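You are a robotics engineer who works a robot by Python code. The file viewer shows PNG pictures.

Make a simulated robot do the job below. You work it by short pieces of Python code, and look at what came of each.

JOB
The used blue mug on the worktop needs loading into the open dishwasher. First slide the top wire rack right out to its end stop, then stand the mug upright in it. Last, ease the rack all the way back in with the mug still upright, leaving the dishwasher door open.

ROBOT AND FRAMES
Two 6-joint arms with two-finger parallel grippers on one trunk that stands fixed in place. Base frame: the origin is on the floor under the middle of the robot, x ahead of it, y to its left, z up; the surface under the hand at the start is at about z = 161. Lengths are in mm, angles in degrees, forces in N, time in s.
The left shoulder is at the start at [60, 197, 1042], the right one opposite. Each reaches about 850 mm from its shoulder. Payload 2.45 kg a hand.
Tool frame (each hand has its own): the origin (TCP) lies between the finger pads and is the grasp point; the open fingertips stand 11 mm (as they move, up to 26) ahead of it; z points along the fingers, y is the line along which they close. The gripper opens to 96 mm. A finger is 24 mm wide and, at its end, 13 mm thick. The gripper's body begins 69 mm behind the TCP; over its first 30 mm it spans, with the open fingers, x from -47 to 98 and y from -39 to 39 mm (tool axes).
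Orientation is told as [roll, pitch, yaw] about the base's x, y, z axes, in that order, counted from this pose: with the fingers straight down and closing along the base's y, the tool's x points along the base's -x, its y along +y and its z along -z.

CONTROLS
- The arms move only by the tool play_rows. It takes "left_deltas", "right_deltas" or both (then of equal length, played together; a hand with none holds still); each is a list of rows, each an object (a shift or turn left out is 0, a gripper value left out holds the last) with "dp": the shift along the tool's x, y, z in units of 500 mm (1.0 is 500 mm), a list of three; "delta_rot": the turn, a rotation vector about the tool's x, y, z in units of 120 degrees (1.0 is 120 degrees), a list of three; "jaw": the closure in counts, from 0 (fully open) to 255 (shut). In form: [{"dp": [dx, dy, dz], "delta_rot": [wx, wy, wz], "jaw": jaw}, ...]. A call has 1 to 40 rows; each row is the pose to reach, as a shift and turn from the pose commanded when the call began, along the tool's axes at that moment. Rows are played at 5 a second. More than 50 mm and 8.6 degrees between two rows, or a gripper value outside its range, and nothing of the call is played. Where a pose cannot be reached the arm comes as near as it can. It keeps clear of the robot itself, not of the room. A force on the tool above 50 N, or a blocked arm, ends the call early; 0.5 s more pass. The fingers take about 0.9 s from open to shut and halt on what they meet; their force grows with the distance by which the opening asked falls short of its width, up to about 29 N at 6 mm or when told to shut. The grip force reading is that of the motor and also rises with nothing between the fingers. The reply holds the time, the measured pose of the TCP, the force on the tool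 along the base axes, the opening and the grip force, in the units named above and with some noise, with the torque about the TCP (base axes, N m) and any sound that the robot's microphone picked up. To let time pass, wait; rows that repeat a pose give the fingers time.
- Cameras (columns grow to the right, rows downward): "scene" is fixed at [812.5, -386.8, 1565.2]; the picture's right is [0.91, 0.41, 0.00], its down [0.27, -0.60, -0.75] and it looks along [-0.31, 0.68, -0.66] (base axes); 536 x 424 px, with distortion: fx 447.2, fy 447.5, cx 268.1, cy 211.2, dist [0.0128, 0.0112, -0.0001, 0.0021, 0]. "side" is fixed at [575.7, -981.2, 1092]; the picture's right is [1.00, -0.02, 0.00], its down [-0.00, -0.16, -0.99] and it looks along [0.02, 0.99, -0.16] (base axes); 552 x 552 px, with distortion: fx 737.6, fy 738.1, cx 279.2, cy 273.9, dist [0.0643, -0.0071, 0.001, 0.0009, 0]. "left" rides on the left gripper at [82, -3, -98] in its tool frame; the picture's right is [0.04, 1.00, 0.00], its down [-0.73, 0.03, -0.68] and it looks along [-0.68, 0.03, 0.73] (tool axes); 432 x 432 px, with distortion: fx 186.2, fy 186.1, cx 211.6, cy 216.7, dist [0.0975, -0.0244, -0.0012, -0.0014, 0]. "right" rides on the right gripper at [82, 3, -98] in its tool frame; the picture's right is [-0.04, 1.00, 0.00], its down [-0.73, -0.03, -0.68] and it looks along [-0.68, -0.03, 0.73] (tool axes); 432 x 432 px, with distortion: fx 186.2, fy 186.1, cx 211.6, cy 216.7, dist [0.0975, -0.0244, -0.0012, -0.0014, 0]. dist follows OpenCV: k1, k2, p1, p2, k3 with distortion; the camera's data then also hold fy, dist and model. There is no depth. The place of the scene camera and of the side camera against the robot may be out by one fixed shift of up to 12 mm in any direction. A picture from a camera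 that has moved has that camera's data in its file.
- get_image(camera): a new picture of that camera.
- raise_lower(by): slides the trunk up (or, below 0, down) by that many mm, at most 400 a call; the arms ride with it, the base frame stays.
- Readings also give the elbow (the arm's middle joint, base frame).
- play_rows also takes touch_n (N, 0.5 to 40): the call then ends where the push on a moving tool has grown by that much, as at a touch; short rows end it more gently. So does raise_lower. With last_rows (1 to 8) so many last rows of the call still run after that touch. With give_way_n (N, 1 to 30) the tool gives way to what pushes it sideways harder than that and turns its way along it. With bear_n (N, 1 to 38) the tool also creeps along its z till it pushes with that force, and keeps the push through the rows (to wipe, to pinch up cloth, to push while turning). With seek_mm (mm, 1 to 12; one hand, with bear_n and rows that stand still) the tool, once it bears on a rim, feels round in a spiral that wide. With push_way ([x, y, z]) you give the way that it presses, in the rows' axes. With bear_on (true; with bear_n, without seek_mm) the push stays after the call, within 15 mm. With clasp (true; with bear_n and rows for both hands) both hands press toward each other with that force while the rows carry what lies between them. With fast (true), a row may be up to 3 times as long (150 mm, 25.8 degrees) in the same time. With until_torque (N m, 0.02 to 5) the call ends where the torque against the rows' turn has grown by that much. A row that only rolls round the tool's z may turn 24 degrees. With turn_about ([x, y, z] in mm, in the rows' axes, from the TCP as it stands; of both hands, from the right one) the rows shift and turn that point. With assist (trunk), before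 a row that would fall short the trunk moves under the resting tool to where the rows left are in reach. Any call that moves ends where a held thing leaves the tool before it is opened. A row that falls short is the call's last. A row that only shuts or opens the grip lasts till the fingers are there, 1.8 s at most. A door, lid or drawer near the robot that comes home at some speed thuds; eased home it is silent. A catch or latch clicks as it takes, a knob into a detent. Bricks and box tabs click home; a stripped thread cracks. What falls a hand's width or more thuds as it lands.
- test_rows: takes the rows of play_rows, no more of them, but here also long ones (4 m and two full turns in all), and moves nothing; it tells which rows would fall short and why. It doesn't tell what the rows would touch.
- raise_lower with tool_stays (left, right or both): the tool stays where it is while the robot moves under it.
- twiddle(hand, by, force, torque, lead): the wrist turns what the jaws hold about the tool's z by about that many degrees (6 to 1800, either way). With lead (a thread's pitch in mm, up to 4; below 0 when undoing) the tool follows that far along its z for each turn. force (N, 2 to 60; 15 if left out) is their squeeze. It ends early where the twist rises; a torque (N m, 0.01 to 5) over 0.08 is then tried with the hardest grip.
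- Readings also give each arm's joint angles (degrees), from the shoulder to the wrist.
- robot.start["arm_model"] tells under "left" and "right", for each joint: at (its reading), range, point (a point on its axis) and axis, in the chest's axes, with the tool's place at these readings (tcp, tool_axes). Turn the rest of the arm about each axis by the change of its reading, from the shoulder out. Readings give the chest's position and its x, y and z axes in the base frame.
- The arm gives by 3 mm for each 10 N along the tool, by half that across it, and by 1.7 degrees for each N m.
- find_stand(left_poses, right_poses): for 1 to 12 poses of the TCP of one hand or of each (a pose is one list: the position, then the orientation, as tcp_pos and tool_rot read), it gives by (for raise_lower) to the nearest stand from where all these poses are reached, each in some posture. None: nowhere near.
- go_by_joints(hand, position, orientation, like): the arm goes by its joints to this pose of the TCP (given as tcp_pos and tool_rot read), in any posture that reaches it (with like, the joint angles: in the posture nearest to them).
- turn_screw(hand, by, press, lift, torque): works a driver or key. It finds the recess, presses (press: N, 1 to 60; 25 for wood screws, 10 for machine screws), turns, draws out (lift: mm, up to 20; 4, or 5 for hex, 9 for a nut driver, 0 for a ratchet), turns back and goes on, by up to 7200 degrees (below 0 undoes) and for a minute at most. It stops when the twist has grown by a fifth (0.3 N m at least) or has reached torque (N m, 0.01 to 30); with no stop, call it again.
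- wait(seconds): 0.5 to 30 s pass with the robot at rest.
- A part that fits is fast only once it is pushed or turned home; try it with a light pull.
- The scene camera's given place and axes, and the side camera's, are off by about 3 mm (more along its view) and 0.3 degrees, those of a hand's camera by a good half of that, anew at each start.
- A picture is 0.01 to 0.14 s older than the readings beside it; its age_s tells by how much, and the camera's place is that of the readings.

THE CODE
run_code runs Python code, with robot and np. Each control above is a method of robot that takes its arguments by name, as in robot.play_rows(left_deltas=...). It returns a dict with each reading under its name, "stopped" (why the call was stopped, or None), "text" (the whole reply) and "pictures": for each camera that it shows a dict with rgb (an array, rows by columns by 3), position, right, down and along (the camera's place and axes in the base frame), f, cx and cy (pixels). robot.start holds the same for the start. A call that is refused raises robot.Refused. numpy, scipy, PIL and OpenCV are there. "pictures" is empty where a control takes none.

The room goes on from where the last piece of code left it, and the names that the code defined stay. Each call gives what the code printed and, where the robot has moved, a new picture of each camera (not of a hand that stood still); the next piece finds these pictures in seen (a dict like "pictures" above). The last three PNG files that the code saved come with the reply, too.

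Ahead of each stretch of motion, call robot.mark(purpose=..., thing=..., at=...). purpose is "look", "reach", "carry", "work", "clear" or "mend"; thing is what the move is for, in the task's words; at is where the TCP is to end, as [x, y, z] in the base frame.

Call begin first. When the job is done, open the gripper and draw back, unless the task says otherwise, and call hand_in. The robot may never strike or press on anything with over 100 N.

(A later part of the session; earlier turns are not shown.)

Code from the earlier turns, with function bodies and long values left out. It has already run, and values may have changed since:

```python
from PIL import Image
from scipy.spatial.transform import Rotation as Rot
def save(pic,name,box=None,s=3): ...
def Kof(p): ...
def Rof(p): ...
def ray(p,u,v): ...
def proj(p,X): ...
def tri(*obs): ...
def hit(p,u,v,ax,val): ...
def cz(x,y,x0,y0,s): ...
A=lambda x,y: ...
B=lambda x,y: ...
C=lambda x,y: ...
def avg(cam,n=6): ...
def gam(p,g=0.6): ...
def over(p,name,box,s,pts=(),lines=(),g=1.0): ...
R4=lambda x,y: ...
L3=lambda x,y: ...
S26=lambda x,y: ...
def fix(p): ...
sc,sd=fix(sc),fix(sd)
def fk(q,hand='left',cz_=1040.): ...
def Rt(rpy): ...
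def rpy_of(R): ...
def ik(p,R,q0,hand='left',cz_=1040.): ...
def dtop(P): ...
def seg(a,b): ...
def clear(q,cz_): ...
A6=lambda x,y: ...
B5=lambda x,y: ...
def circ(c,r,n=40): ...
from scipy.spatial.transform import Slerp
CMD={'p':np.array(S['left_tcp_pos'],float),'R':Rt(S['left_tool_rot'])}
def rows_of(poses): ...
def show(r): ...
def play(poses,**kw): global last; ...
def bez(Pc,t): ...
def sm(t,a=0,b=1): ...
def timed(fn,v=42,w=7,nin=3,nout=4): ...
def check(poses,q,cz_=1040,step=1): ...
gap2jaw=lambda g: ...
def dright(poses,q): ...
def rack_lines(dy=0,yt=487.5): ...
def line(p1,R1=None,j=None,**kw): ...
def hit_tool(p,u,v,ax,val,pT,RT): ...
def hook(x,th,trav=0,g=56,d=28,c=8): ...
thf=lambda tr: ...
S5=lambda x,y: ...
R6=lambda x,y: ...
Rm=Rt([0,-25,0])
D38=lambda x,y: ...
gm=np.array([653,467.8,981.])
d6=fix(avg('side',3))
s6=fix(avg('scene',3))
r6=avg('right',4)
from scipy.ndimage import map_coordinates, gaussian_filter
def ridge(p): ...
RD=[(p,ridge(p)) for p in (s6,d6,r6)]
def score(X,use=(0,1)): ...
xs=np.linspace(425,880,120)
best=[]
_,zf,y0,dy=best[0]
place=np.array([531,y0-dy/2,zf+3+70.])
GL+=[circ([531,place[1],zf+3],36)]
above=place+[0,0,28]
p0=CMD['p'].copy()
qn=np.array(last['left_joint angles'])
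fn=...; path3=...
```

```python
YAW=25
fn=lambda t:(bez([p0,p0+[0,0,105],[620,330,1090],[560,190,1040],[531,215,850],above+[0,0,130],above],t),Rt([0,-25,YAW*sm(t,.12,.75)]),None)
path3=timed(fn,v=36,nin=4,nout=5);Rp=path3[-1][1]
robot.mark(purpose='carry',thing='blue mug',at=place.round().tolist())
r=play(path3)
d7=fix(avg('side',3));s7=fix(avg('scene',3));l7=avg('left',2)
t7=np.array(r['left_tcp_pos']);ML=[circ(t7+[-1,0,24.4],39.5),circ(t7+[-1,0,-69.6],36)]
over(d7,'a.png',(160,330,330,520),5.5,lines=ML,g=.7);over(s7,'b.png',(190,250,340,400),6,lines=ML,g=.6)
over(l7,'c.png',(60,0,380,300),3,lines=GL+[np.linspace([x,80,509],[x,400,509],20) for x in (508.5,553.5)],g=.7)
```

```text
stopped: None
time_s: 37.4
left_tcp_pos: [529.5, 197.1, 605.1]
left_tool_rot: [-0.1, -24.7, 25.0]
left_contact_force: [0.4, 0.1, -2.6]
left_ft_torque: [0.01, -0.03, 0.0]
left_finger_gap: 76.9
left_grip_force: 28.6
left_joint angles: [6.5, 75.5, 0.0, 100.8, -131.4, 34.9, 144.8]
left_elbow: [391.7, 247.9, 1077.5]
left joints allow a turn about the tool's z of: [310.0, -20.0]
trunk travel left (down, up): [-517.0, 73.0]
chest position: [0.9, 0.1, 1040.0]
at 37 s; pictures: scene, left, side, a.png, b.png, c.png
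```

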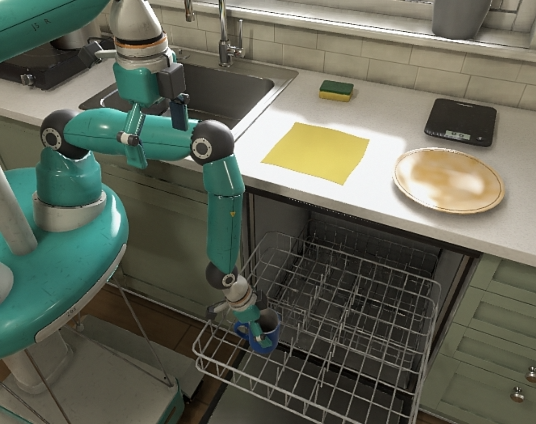

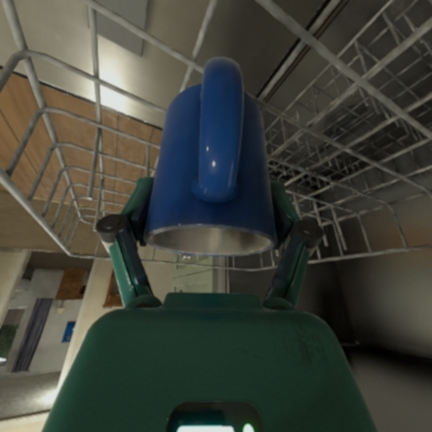

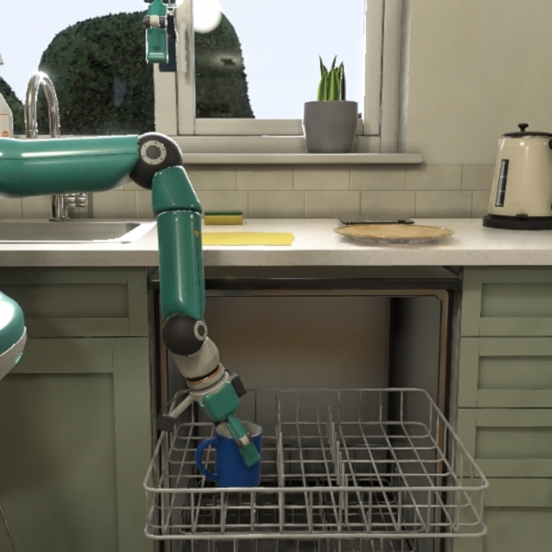

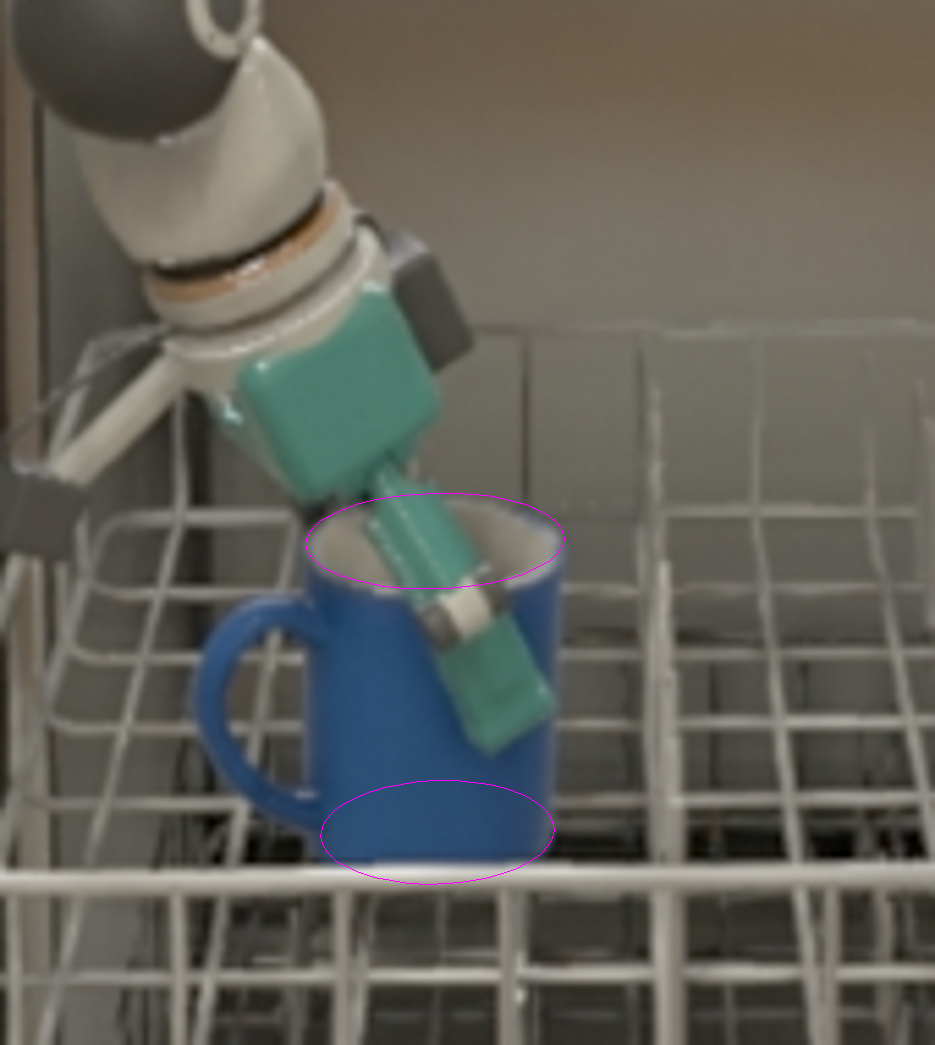

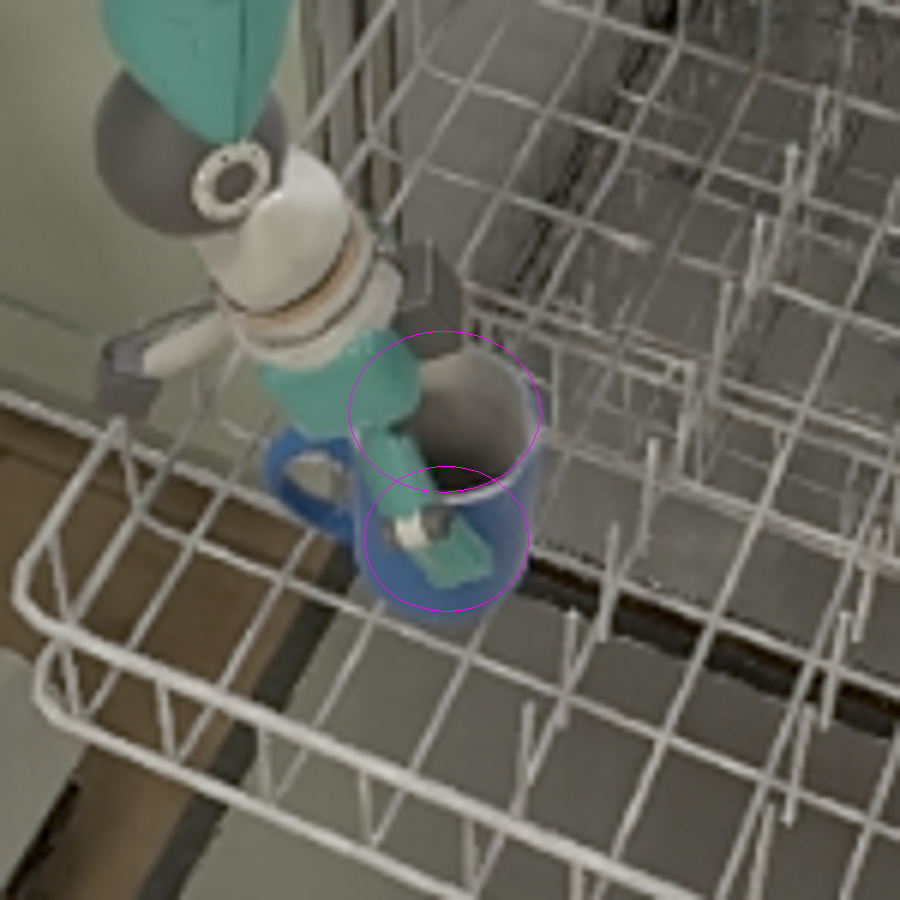

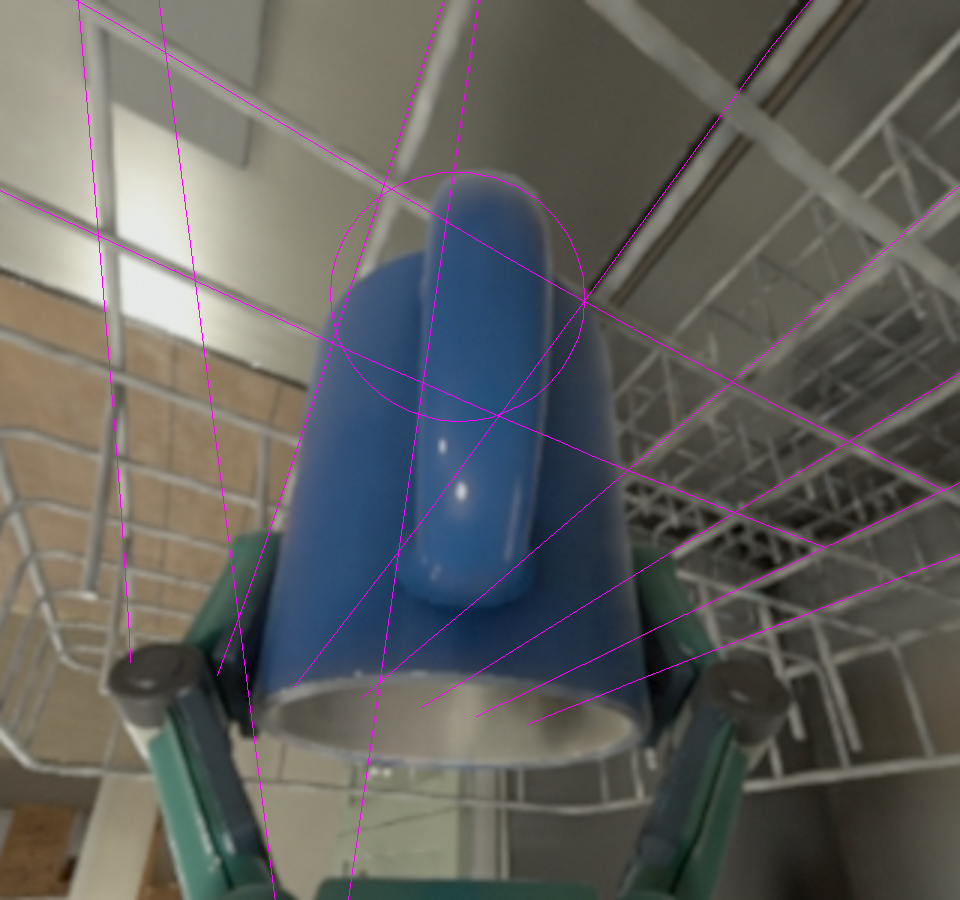

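```python
robot.mark(purpose='carry',thing='blue mug',at=[533,197,578])
r=play(line([533.5,197,568],v=4,nin=0,nout=0),touch_n=4)
```

```text
stopped: stopped in row 8 (left hand): the force on the tool changed by as much as was asked; the commanded pose now lies on the row's line, as far along as the tool got
time_s: 39.6
left_tcp_pos: [531.4, 196.8, 582.6]
left_tool_rot: [0.0, -25.1, 24.9]
left_contact_force: [0.1, -0.1, -1.3]
left_ft_torque: [0.03, -0.02, 0.0]
left_finger_gap: 76.5
left_grip_force: 28.9
left_joint angles: [7.6, 79.4, 0.0, 97.0, -133.0, 35.3, 145.4]
left_elbow: [394.2, 247.6, 1052.2]
left joints allow a turn about the tool's z of: [310.0, -20.0]
trunk travel left (down, up): [-517.0, 73.0]
chest position: [0.6, 0.1, 1040.0]
stopped in row 8 (left hand): the force on the tool changed by as much as was asked; the commanded pose now lies on the row's line, as far along as the tool got
at 40 s; pictures: scene, left, side
```

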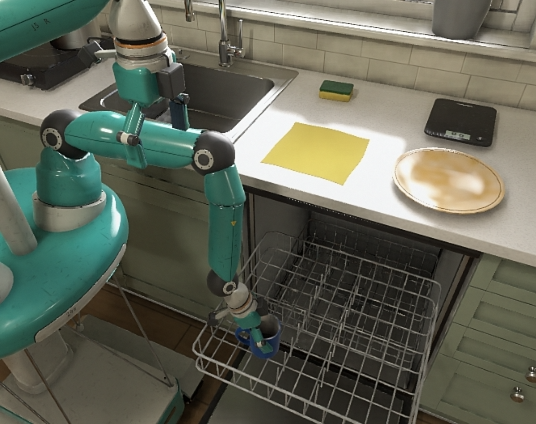

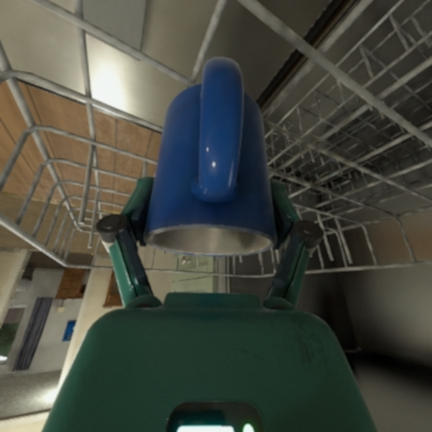

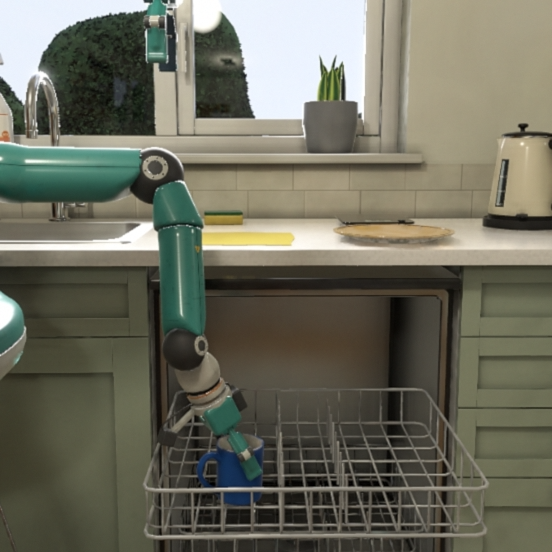

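```python
CMD['p']=np.array([532.6,196.6,582.5]);CMD['R']=Rp
p0=CMD['p'].copy()
def pushpose(ywall,th,x=554,zc=571):
    R=Rt([th,0,0]); return np.array([x,ywall,zc])-23*R[:,2]-11*R[:,1],R
pp,Rq=pushpose(64-14,25)
up=p0+[-3,-3,55]
sl=Slerp([0,1],Rot.from_matrix([Rp,Rq]))
fn=lambda t:(bez([up,up+[0,0,45],[545,110,700],pp+[0,-25,110],pp],t),sl(sm(t,0.05,0.85)).as_matrix(),250*sm(t,.3,.8))
path4=timed(fn,v=30,nin=2,nout=4)
pu=[(p0,Rp,0)]+line(up,j=0,v=22,nin=2,nout=0)
qn=np.array(last['left_joint angles'])
q=check(pu+path4,qn);print(dright(pu+path4,qn))
t=robot.test_rows(left_deltas=rows_of(pu+path4))['text'];print(t)
robot.mark(purpose='clear',thing='blue mug',at=up.round().tolist())
r=play(pu)
```

```text
0 [533. 197. 582.] [ -0. -25.  25.] [   7.   80.    0.   96. -132.   35.  145.] 0 [188, 160, 163, 234] hand 209
1 [532. 196. 589.] [ -0. -25.  25.] [   7.   79.    0.   97. -132.   35.  145.] 0 [193, 163, 166, 232] hand 205
2 [532. 196. 601.] [ -0. -25.  25.] [   6.   77.    0.   99. -131.   35.  145.] 0 [202, 167, 170, 228] hand 196
3 [531. 195. 619.] [ -0. -25.  25.] [   5.   74.    0.  102. -130.   35.  144.] 0 [215, 174, 176, 224] hand 185
4 [530. 194. 638.] [ -0. -25.  25.] [   4.   71.    0.  105. -128.   35.  144.] 0 [219, 181, 182, 221] hand 175
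5 [530. 192. 647.] [  0. -25.  25.] [   4.   70.    0.  106. -127.   35.  143.] 0 [219, 186, 187, 221] hand 171
6 [532. 181. 663.] [  2. -24.  23.] [   1.   68.    0.  105. -119.   34.  136.] 0 [219, 204, 205, 230] hand 175
7 [536. 156. 677.] [  7. -20.  18.] [ -4.  68.   0. 101. -99.  34. 116.] 0 [219, 238, 237, 256] hand 199
8 [539. 131. 683.] [ 12. -16.  13.] [ -9.  70.   0.  95. -82.  37.  98.] 0 [219, 269, 266, 284] hand 229
9 [543. 106. 684.] [ 16. -12.   9.] [-12.  73.   0.  87. -68.  42.  82.] 0 [219, 297, 292, 312] hand 250
10 [546.  80. 680.] [20. -7.  5.] [-16.  79.   0.  77. -58.  50.  70.] 0 [219, 320, 311, 343] hand 275
11 [550.  53. 668.] [23. -2.  2.] [-18.  86.   0.  64. -51.  58.  59.] 0 [219, 332, 320, 375] hand 306
12 [552.  33. 646.] [25. -0.  0.] [-20.  94.   0.  52. -48.  63.  53.] 0 [219, 331, 321, 404] hand 335
13 [554.  27. 623.] [25.  0.  0.] [-19.  99.   0.  45. -48.  64.  52.] 0 [219, 326, 318, 419] hand 352
14 [554.  27. 605.] [25.  0.  0.] [-19. 103.   0.  40. -48.  65.  50.] 0 [219, 321, 314, 426] hand 362
15 [554.  29. 593.] [25.  0.  0.] [-18. 105.   0.  36. -48.  65.  49.] 0 [219, 317, 312, 430] hand 368
16 [554.  30. 587.] [25.  0.  0.] [-18. 106.   0.  34. -48.  66.  49.] 0 [219, 315, 311, 431] hand 370
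[200, 195, 187, 174, 162, 156, 136, 105, 82, 71, 82, 114, 155, 185, 207, 222, 229]
every row is in reach
stopped: None
time_s: 41.5
left_tcp_pos: [528.1, 194.3, 637.4]
left_tool_rot: [0.0, -25.1, 24.9]
left_contact_force: [-0.2, 0.3, -0.7]
left_ft_torque: [0.01, 0.01, 0.0]
left_finger_gap: 95.8
left_grip_force: 0.0
left_joint angles: [4.3, 70.7, 0.0, 105.0, -128.8, 35.0, 144.1]
left_elbow: [388.2, 247.9, 1105.6]
left joints allow a turn about the tool's z of: [310.0, -30.0]
trunk travel left (down, up): [-517.0, 73.0]
chest position: [0.6, 0.1, 1040.0]
at 41 s; pictures: scene, left, side
```

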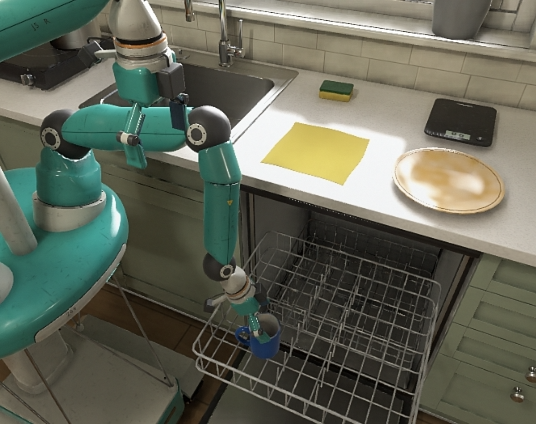

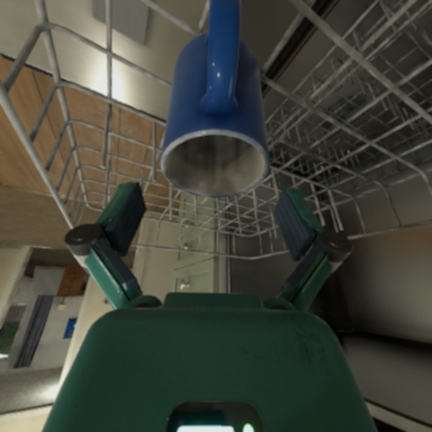

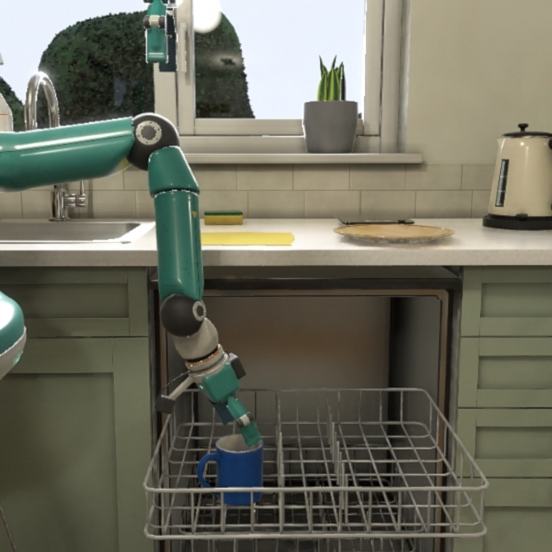

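```python
def tips(p,R,j):
    g=96*(1-j/255); zt=11+14*min(1,(96-g)/55)
    return np.array([[x,s*(g/2+y),z] for x in (-12,12) for s in (-1,1) for y,z in ((0,zt),(13,zt),(21,zt-50),(0,zt-25),(15,zt-25))])@R.T+p
def dmug(X):
    return np.hypot(np.maximum(np.hypot(X[:,0]-530,X[:,1]-196)-40,0),np.maximum(X[:,2]-608,0)).min()
def dwall(X): return np.hypot(np.maximum(np.abs(X[:,1]-67)-4,0),np.maximum(X[:,2]-588,0)).min()
fn=lambda t:(bez([up,up+[0,-5,28],[550,110,655],pp+[0,-25,85],pp],t),sl(sm(t,0.1,0.95)).as_matrix(),250*sm(t,.2,.65))
path4=timed(fn,v=28,nin=2,nout=4)
q=check(path4,qn);print(dright(path4,qn))
for lag in (0,2):
    js=[0]*lag+[j for _,_,j in path4]
    print([(round(dmug(tips(p,R,js[i]))),round(dwall(tips(p,R,js[i])))) for i,(p,R,_) in enumerate(path4)])
print(robot.test_rows(left_deltas=rows_of(path4))['text'])
```

```text
0 [530. 189. 645.] [ -0. -25.  25.] [   3.   70.    0.  105. -127.   35.  143.] 0 [219, 188, 189, 224] hand 174
1 [534. 172. 653.] [  1. -24.  24.] [   0.   70.    0.  104. -120.   34.  138.] 0 [219, 208, 208, 240] hand 186
2 [539. 145. 657.] [  6. -21.  19.] [  -4.   72.    0.   99. -103.   34.  121.] 0 [219, 239, 238, 270] hand 214
3 [543. 118. 657.] [ 11. -17.  14.] [ -9.  74.   0.  92. -85.  36. 103.] 0 [219, 270, 267, 302] hand 247
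4 [547.  91. 655.] [ 15. -13.  10.] [-13.  78.   0.  83. -70.  41.  86.] 0 [219, 297, 291, 334] hand 278
5 [550.  65. 650.] [19. -8.  6.] [-16.  84.   0.  72. -59.  49.  72.] 0 [219, 317, 307, 365] hand 303
6 [552.  41. 638.] [23. -3.  2.] [-18.  91.   0.  58. -51.  57.  60.] 0 [219, 326, 315, 397] hand 331
7 [554.  29. 620.] [25. -1.  0.] [-19.  99.   0.  46. -48.  63.  53.] 0 [219, 325, 316, 418] hand 352
8 [554.  27. 604.] [25. -0.  0.] [-19. 103.   0.  39. -48.  65.  50.] 0 [219, 321, 314, 427] hand 363
9 [554.  29. 593.] [25.  0.  0.] [-18. 105.   0.  36. -48.  66.  49.] 0 [219, 317, 312, 430] hand 368
10 [554.  30. 587.] [25.  0.  0.] [-18. 106.   0.  34. -48.  66.  49.] 0 [219, 315, 311, 431] hand 370
[154, 136, 110, 93, 92, 110, 145, 184, 209, 223, 229]
[(22, 73), (31, 65), (33, 52), (29, 41), (48, 37), (74, 33), (94, 30), (105, 19), (106, 13), (104, 11), (103, 9)]
[(22, 73), (31, 65), (39, 51), (44, 45), (45, 40), (59, 32), (89, 30), (105, 19), (106, 13), (104, 11), (103, 9)]
every row is in reach
at 41 s; pictures: scene, side
```

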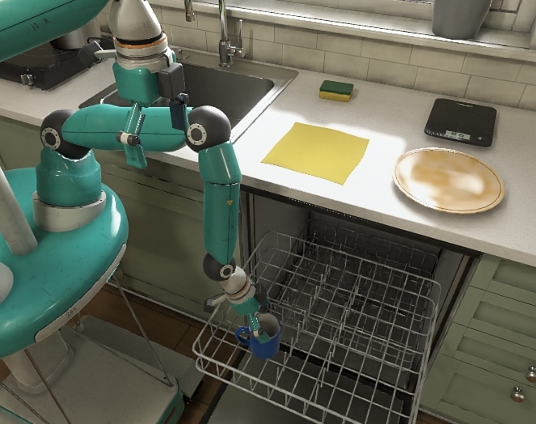

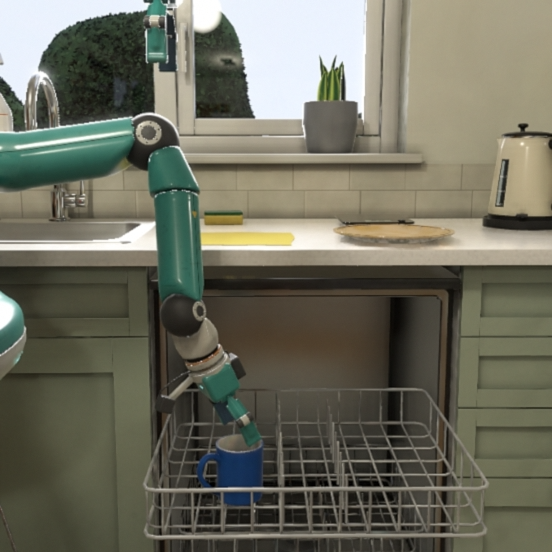

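```python
path4=timed(fn,v=26,w=5,nin=2,nout=4)
robot.mark(purpose='reach',thing='top wire rack',at=pp.round().tolist())
r=play(path4)
thp=lambda y:25+33*sm(y,70,450)
steps=[3,4,5,5,5,6,8,10,12]+[13.5]*24+[11,8,6]
ys=50+np.cumsum(steps);print(ys[-1])
path5=[(*pushpose(y,thp(y)),None) for y in ys]
ext=[(*pushpose(y,58),None) for y in (484,495,510)]
qn=np.array(last['left_joint angles'])
q=check(path5,qn,step=4);check(ext,q);print(min(dright(path5,qn)))
print(robot.test_rows(left_deltas=rows_of(path5+ext))['text'])
```

```text
stopped: None
time_s: 44.5
left_tcp_pos: [552.5, 29.5, 586.4]
left_tool_rot: [24.9, 0.0, 0.1]
left_contact_force: [-0.5, -0.1, 0.2]
left_ft_torque: [-0.02, 0.0, 0.01]
left_finger_gap: 2.6
left_grip_force: 0.0
left_joint angles: [-17.8, 105.9, 0.0, 35.7, -47.9, 65.2, 49.5]
left_elbow: [357.4, 61.5, 956.0]
left joints allow a turn about the tool's z of: [220.0, -120.0]
trunk travel left (down, up): [-517.0, 73.0]
chest position: [0.7, -0.0, 1040.0]
457.0
0 [554.  33. 587.] [25.  0.  0.] [-17. 106.   0.  36. -48.  65.  49.] 0 [219, 314, 309, 429] hand 368
4 [554.  52. 587.] [25.  0.  0.] [-16. 103.   0.  42. -50.  62.  51.] 0 [219, 303, 298, 411] hand 353
8 [554.  88. 587.] [26.  0.  0.] [-12.  99.   0.  50. -55.  59.  53.] 0 [219, 284, 278, 381] hand 327
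12 [554. 141. 585.] [30.  0.  0.] [ -8.  97.   0.  54. -62.  59.  56.] 0 [219, 257, 253, 345] hand 293
16 [554. 194. 583.] [36.  0.  0.] [ -3.  97.   0.  55. -69.  62.  58.] 0 [219, 231, 229, 316] hand 264
20 [554. 246. 580.] [43.  0.  0.] [  1.  98.   0.  53. -77.  66.  58.] 0 [205, 204, 205, 292] hand 242
24 [554. 299. 578.] [50.  0.  0.] [  5. 100.   0.  50. -84.  70.  58.] 0 [181, 176, 181, 273] hand 228
28 [554. 353. 575.] [55.  0.  0.] [ 11. 102.   0.  45. -91.  72.  56.] 0 [156, 147, 156, 256] hand 216
32 [554. 407. 574.] [58.  0.  0.] [ 16. 103.   0.  41. -96.  71.  53.] 0 [131, 117, 131, 236] hand 203
35 [554. 432. 574.] [58.  0.  0.] [ 18. 103.   0.  40. -97.  69.  52.] 0 [118, 103, 118, 224] hand 199
0 [554. 459. 574.] [58.  0.  0.] [ 21. 103.   0.  38. -98.  67.  50.] 0 [105, 88, 104, 210] hand 197
1 [554. 470. 574.] [58.  0.  0.] [ 22. 103.   0.  36. -99.  67.  48.] 0 [100, 83, 99, 205] hand 197
2 [554. 485. 574.] [58.  0.  0.] [ 23. 103.   0.  34. -99.  65.  47.] 0 [94, 76, 92, 199] hand 197
195
every row is in reach
at 44 s; pictures: scene, left, side
```

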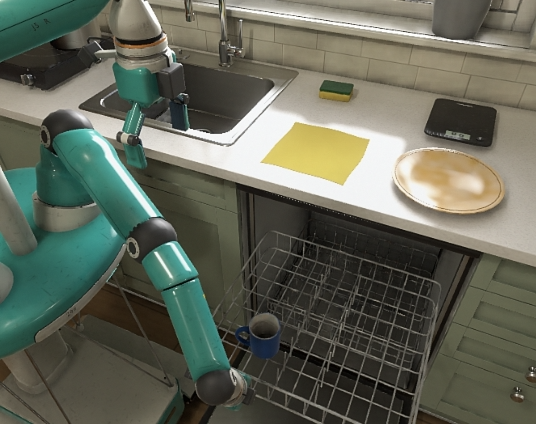

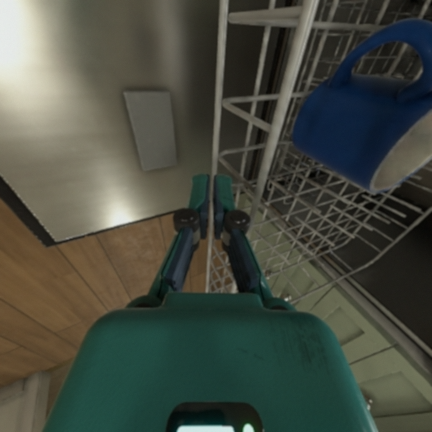

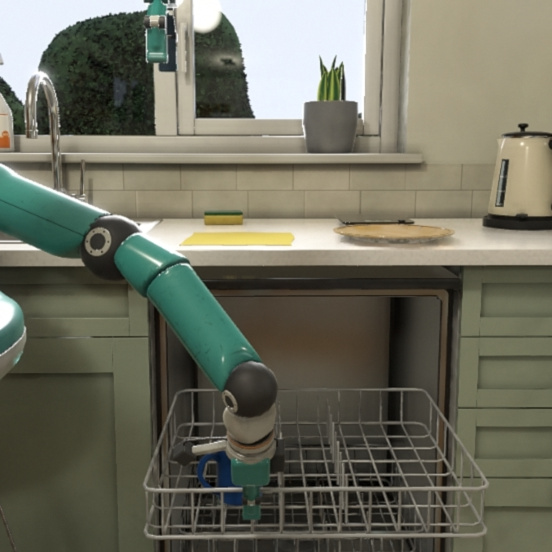

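```python
robot.mark(purpose='work',thing='top wire rack',at=pushpose(484,58)[0].round().tolist())
r=play(path5)
l8=avg('left',3);over(l8,'a.png',(100,0,432,310),3,lines=rack_lines(-27),g=.6)
```

```text
stopped: None
time_s: 52.2
left_tcp_pos: [554.3, 433.8, 572.8]
left_tool_rot: [58.0, 0.2, 0.1]
left_contact_force: [0.7, 1.1, -0.3]
left_ft_torque: [0.0, 0.03, -0.01]
left_finger_gap: 2.6
left_grip_force: 0.1
left_joint angles: [18.4, 102.5, 0.0, 40.0, -97.2, 69.5, 51.7]
left_elbow: [364.0, 255.8, 905.7]
left joints allow a turn about the tool's z of: [220.0, -120.0]
trunk travel left (down, up): [-517.0, 73.0]
chest position: [0.7, -0.0, 1040.0]
at 52 s; pictures: scene, left, side, a.png
```

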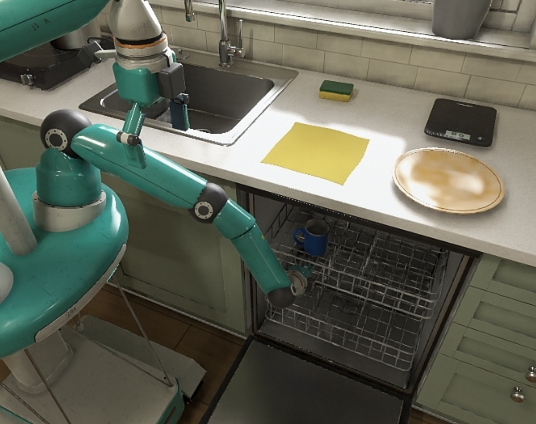

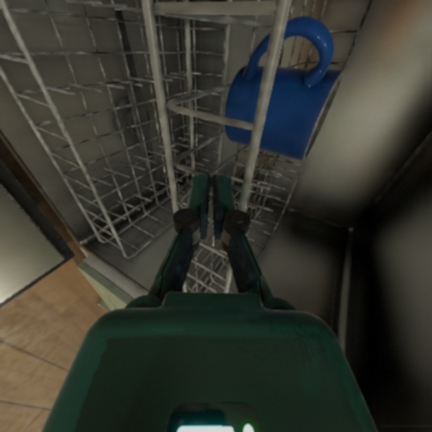

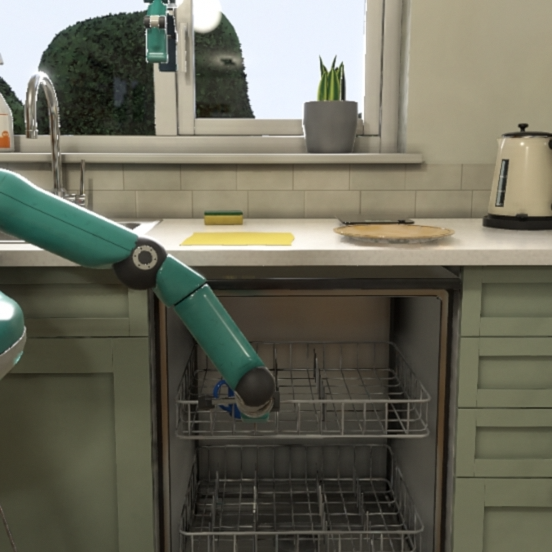

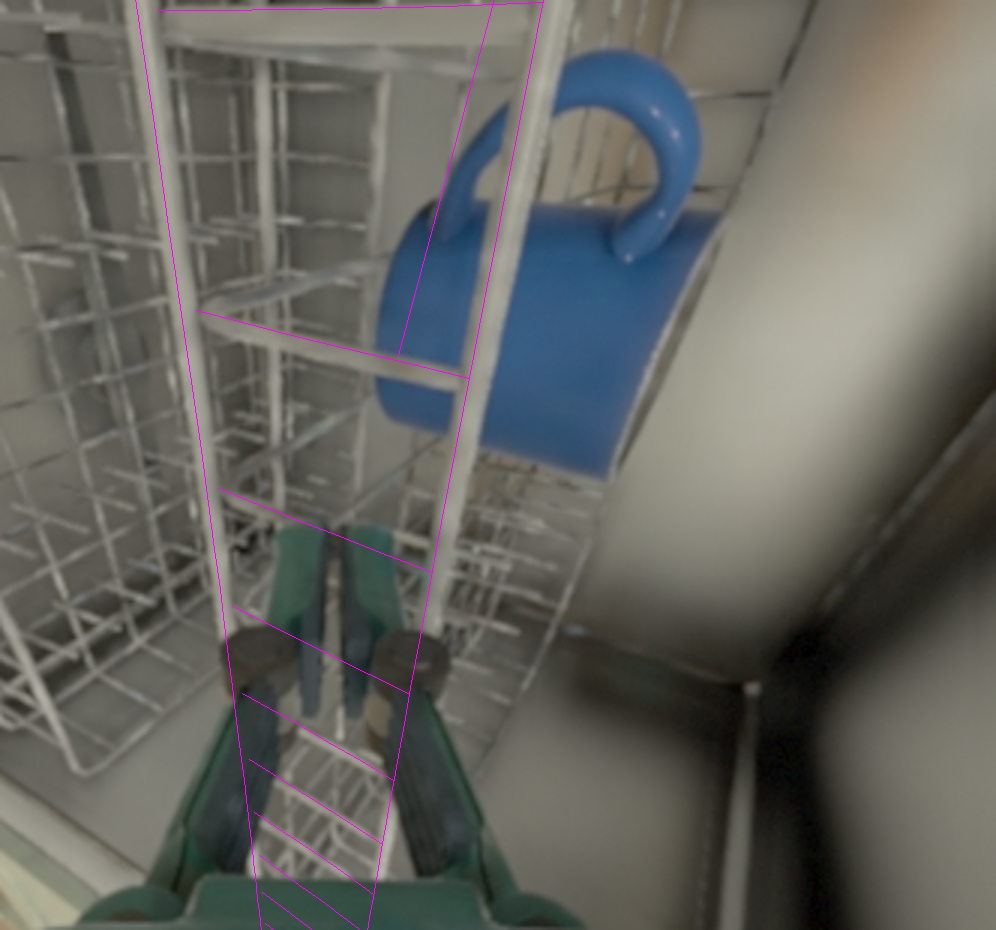

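```python
robot.mark(purpose='work',thing='top wire rack',at=pushpose(484,58)[0].round().tolist())
r=play([(*pushpose(y,58),None) for y in np.arange(460.5,500,3.5)],touch_n=14)
d9=fix(avg('side',4));l9=avg('left',2)
d=np.abs(d9['rgb']-sd['rgb']).mean(2); Image.fromarray(np.clip(d[320:450,160:440]*8,0,255).astype(np.uint8)).resize((1120,520)).save('a.png')
over(l9,'b.png',(100,0,432,310),3,lines=rack_lines(0),g=.6)
```

```text
stopped: stopped in row 12 (left hand): the force on the tool changed by as much as was asked; the commanded pose now lies on the row's line, as far along as the tool got
time_s: 55.1
left_tcp_pos: [554.8, 460.4, 574.1]
left_tool_rot: [58.1, 0.3, -0.1]
left_contact_force: [1.9, -3.9, 1.7]
left_ft_torque: [-0.03, -0.03, -0.02]
left_finger_gap: 2.4
left_grip_force: 0.0
left_joint angles: [21.2, 102.2, 0.0, 38.1, -98.7, 67.4, 49.6]
left_elbow: [357.3, 267.7, 900.1]
left joints allow a turn about the tool's z of: [220.0, -120.0]
trunk travel left (down, up): [-517.0, 73.0]
chest position: [0.6, -0.2, 1040.0]
stopped in row 12 (left hand): the force on the tool changed by as much as was asked; the commanded pose now lies on the row's line, as far along as the tool got
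at 55 s; pictures: scene, left, side, a.png, b.png
```

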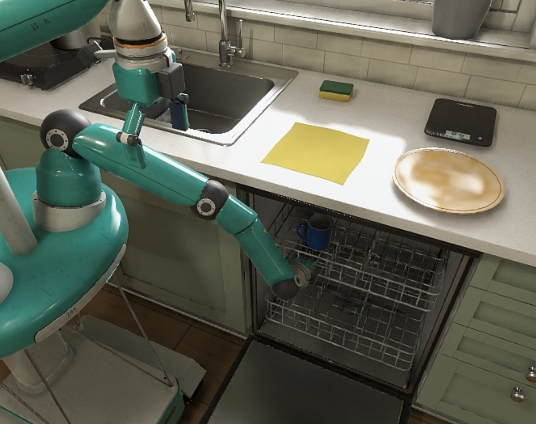

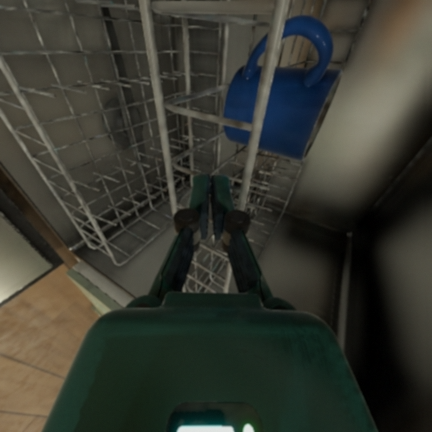

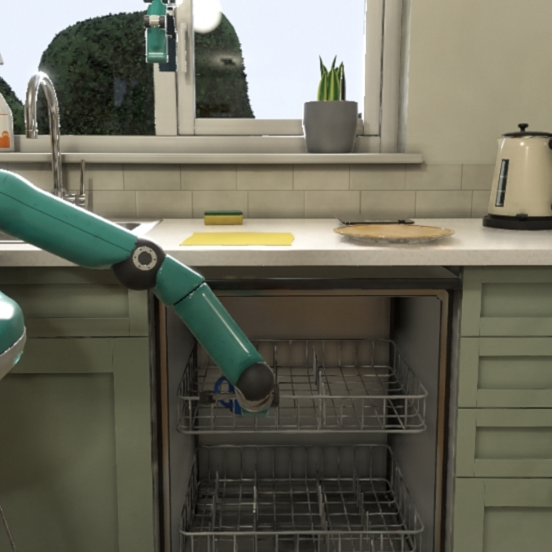

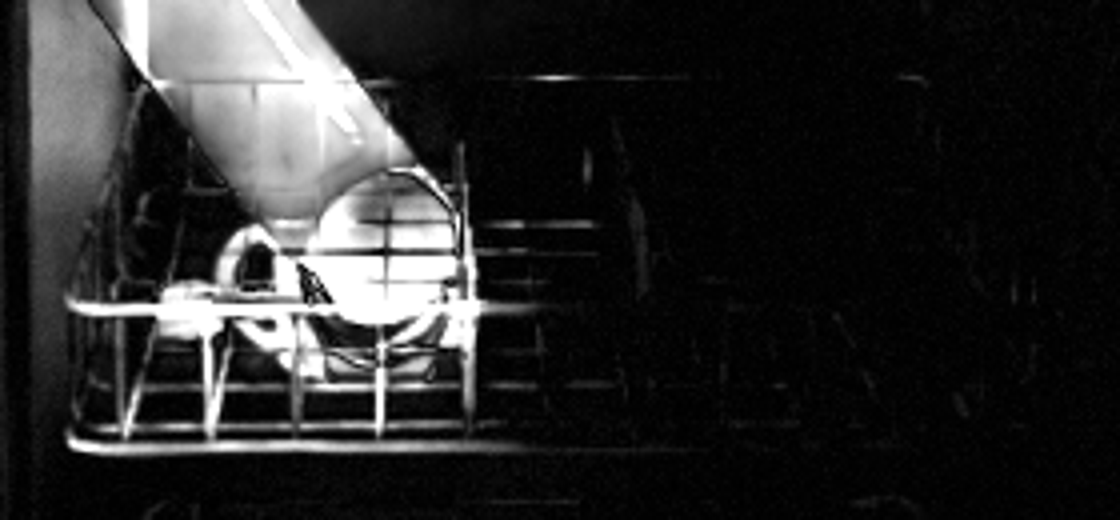

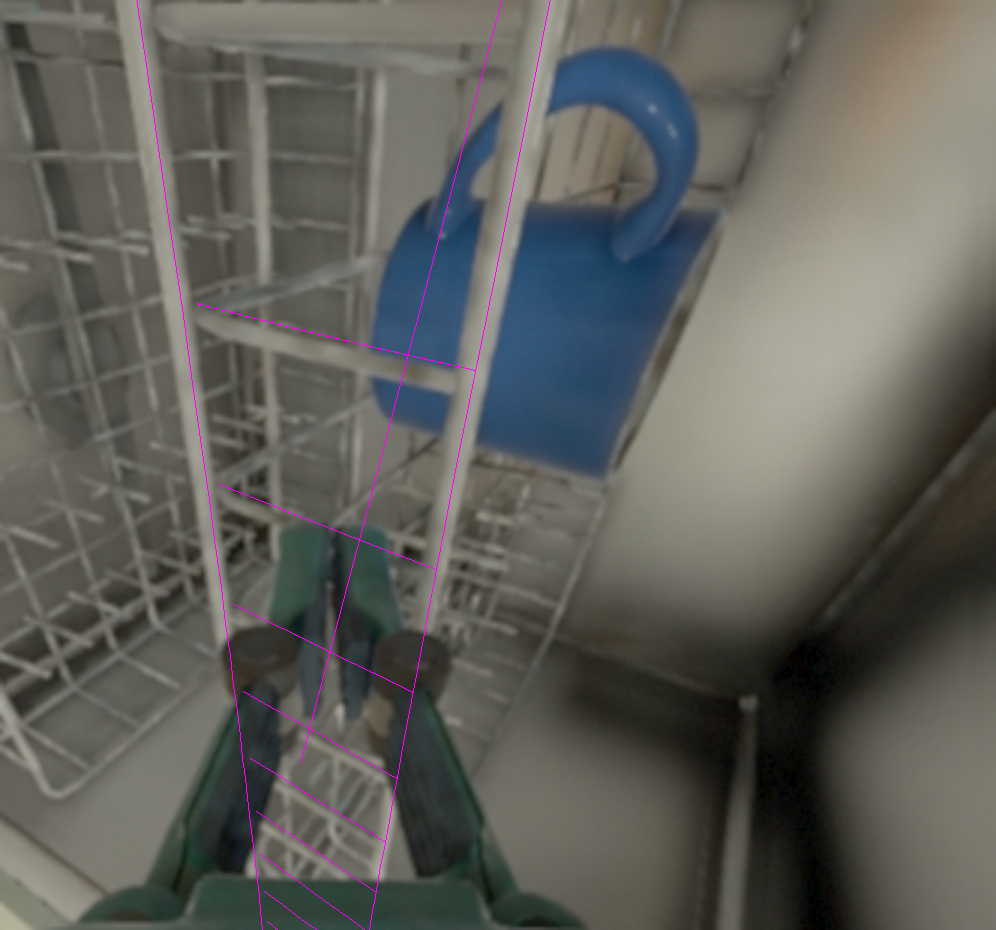

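```python
p0=CMD['p'].copy();pe=np.array([540,260,700.]);sl=Slerp([0,1],Rot.from_matrix([CMD['R'],Rt([35,0,0])]))
fn=lambda t:(bez([p0,p0+[0,-100,35],pe],t),sl(sm(t,.25,1)).as_matrix(),250*(1-sm(t,.15,.75)))
path6=timed(fn,v=36,nin=3,nout=4)
qn=np.array(last['left_joint angles'])
q=check(path6,qn,step=2);dr=dright(path6,qn);print(dr)
t=robot.test_rows(left_deltas=rows_of(path6))['text'];print(t)
if t.startswith('every row') and min(dr)>100:
    robot.mark(purpose='clear',thing='top wire rack',at=pe.tolist())
    r=play(path6)
    dA=fix(avg('side',4));sA=fix(avg('scene',4))
    ML=[circ([530,616,607],39.5),circ([530,616,513],36)]
    over(dA,'a.png',(160,310,445,450),4.5,lines=ML,g=.7);over(sA,'b.png',(230,170,480,400),4,g=.6)
    d=np.abs(sA['rgb']-sc['rgb']).mean(2); Image.fromarray(np.clip(d*6,0,255).astype(np.uint8)).resize((1072,848)).save('c.png')
```

```text
0 [555. 453. 577.] [58.  0. -0.] [ 20. 102.   0.  39. -98.  68.  50.] 0 [107, 91, 107, 210] hand 194
2 [554. 416. 592.] [58.  0. -0.] [ 16.  99.   0.  47. -97.  71.  55.] 0 [121, 109, 120, 217] hand 183
4 [551. 361. 623.] [52.  0. -0.] [ 10.  90.   0.  63. -90.  70.  61.] 0 [155, 141, 147, 206] hand 165
6 [546. 309. 659.] [41.  0. -0.] [  5.  79.   0.  76. -81.  62.  61.] 0 [203, 173, 175, 189] hand 147
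8 [542. 274. 687.] [36.  0. -0.] [  1.  73.   0.  82. -75.  59.  61.] 0 [219, 200, 200, 189] hand 133
10 [540. 260. 700.] [35.  0.  0.] [ -1.  72.   0.  84. -73.  59.  61.] 0 [219, 214, 214, 192] hand 130
[322, 313, 295, 269, 237, 206, 178, 158, 144, 135, 130]
every row is in reach
stopped: None
time_s: 57.6
left_tcp_pos: [538.0, 262.5, 699.5]
left_tool_rot: [34.8, -0.2, 0.1]
left_contact_force: [-0.4, -0.2, -0.3]
left_ft_torque: [0.01, 0.01, -0.02]
left_finger_gap: 96.0
left_grip_force: 0.0
left_joint angles: [-0.3, 71.0, 0.0, 84.7, -73.8, 58.4, 61.4]
left_elbow: [389.2, 221.8, 1113.9]
left joints allow a turn about the tool's z of: [230.0, -110.0]
trunk travel left (down, up): [-517.0, 73.0]
chest position: [0.6, -0.0, 1040.0]
at 58 s; pictures: scene, left, side, a.png, b.png, c.png
```

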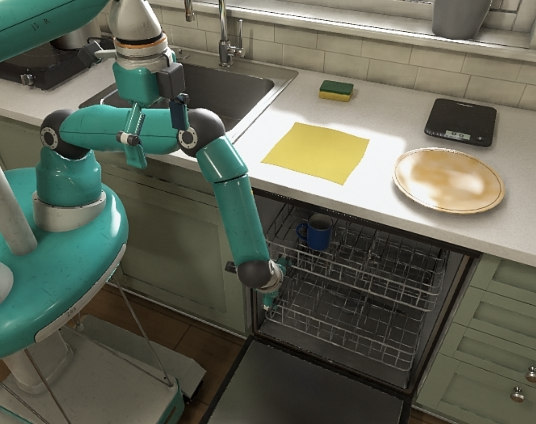

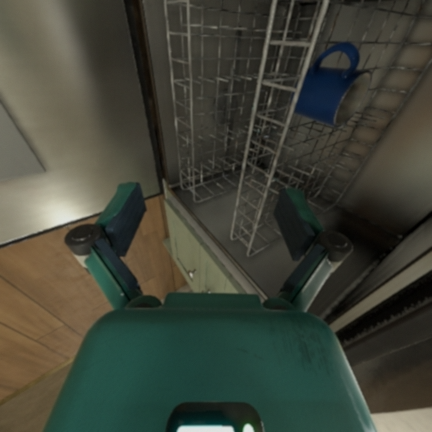

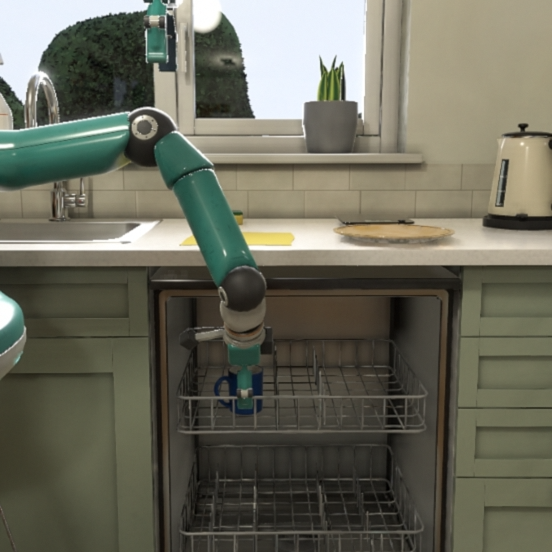

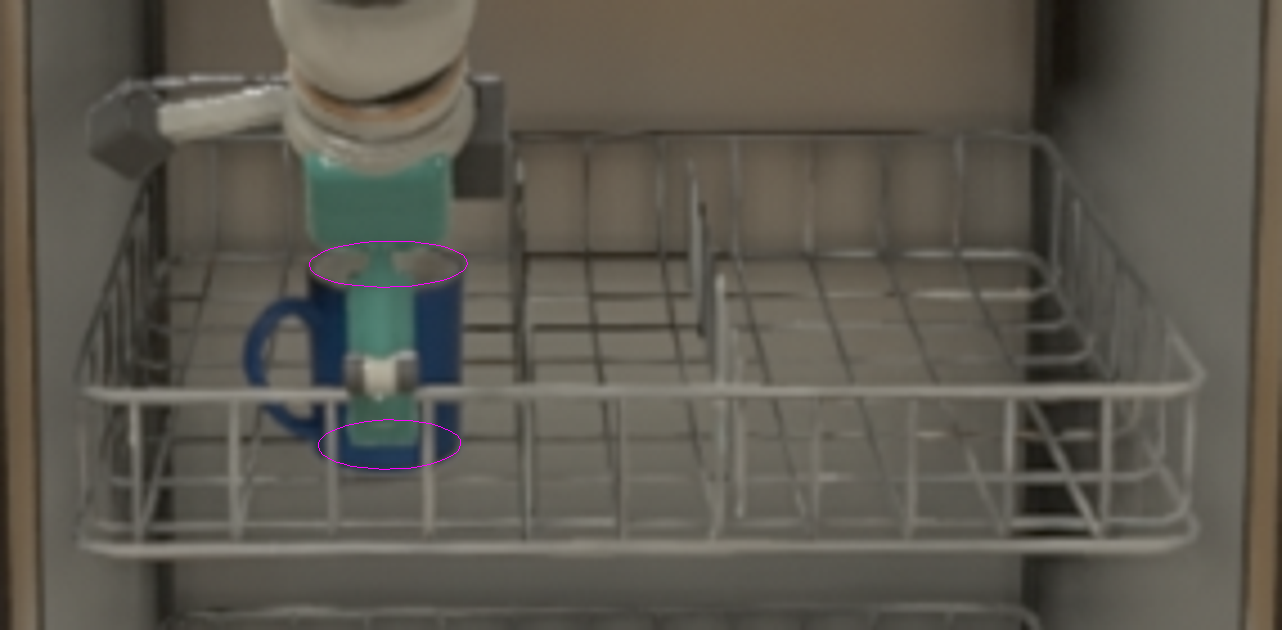

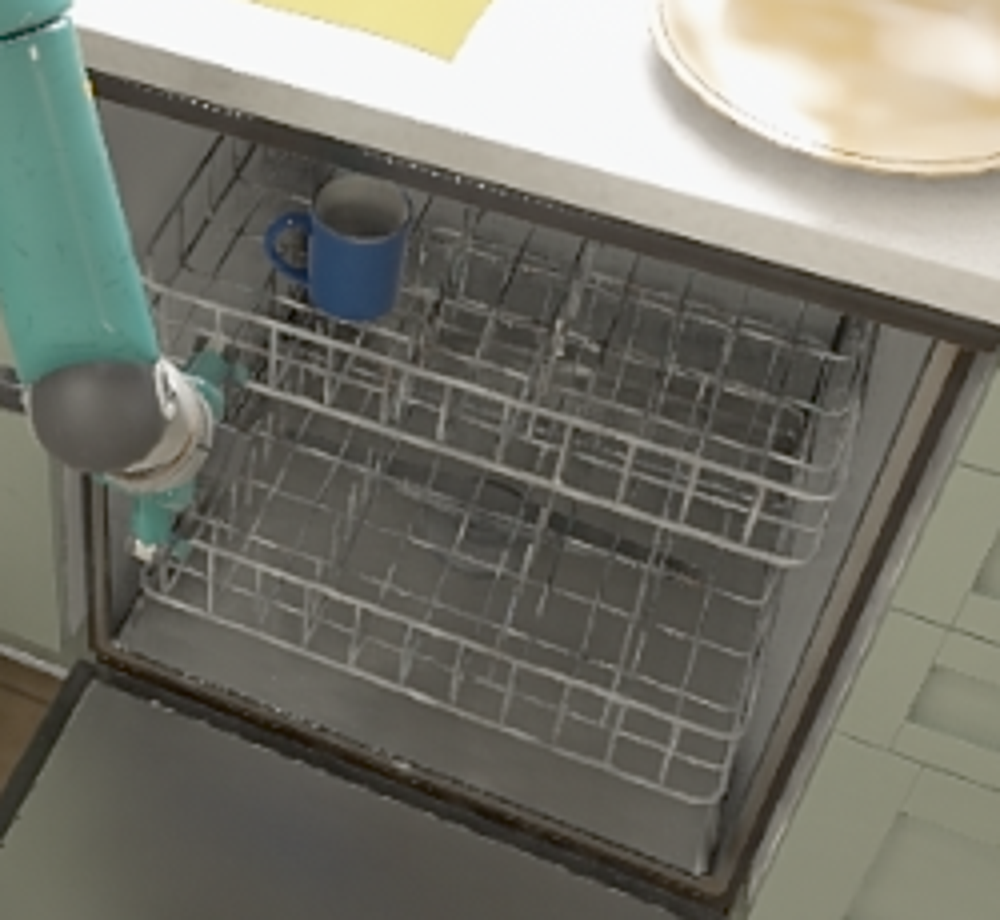

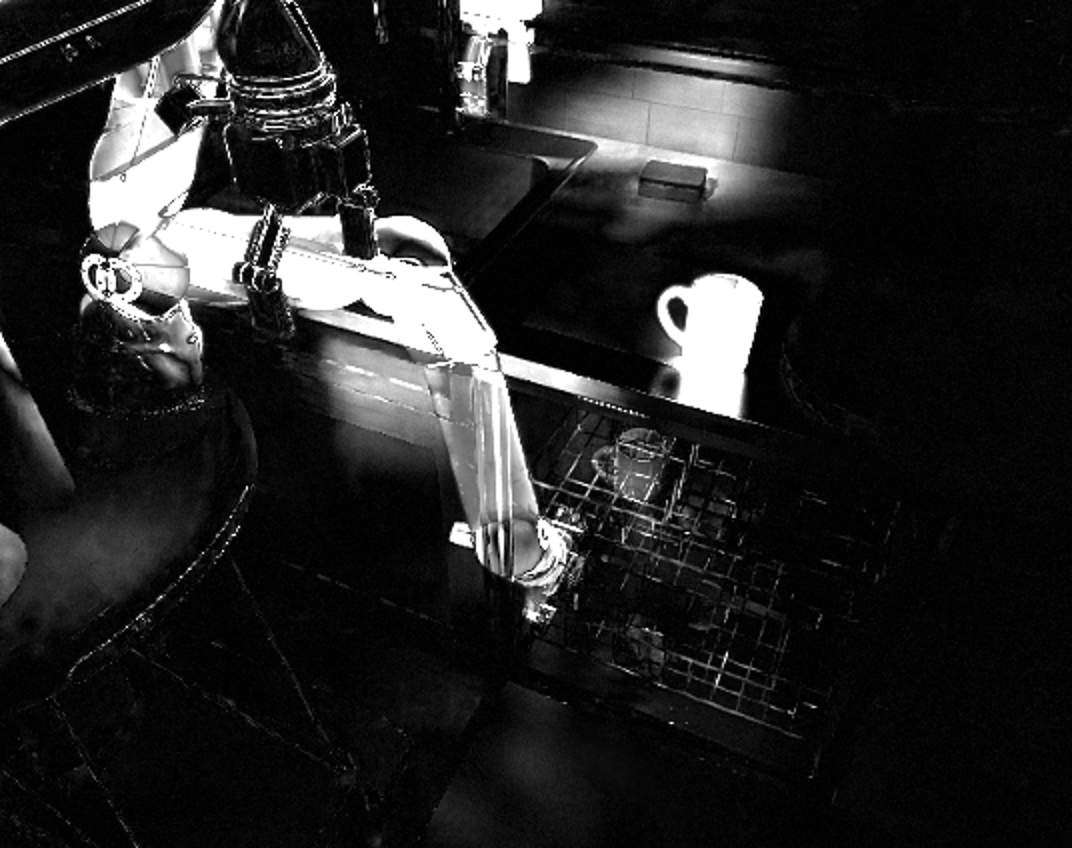

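Request:
hand_in()

```text
Handed in.
```

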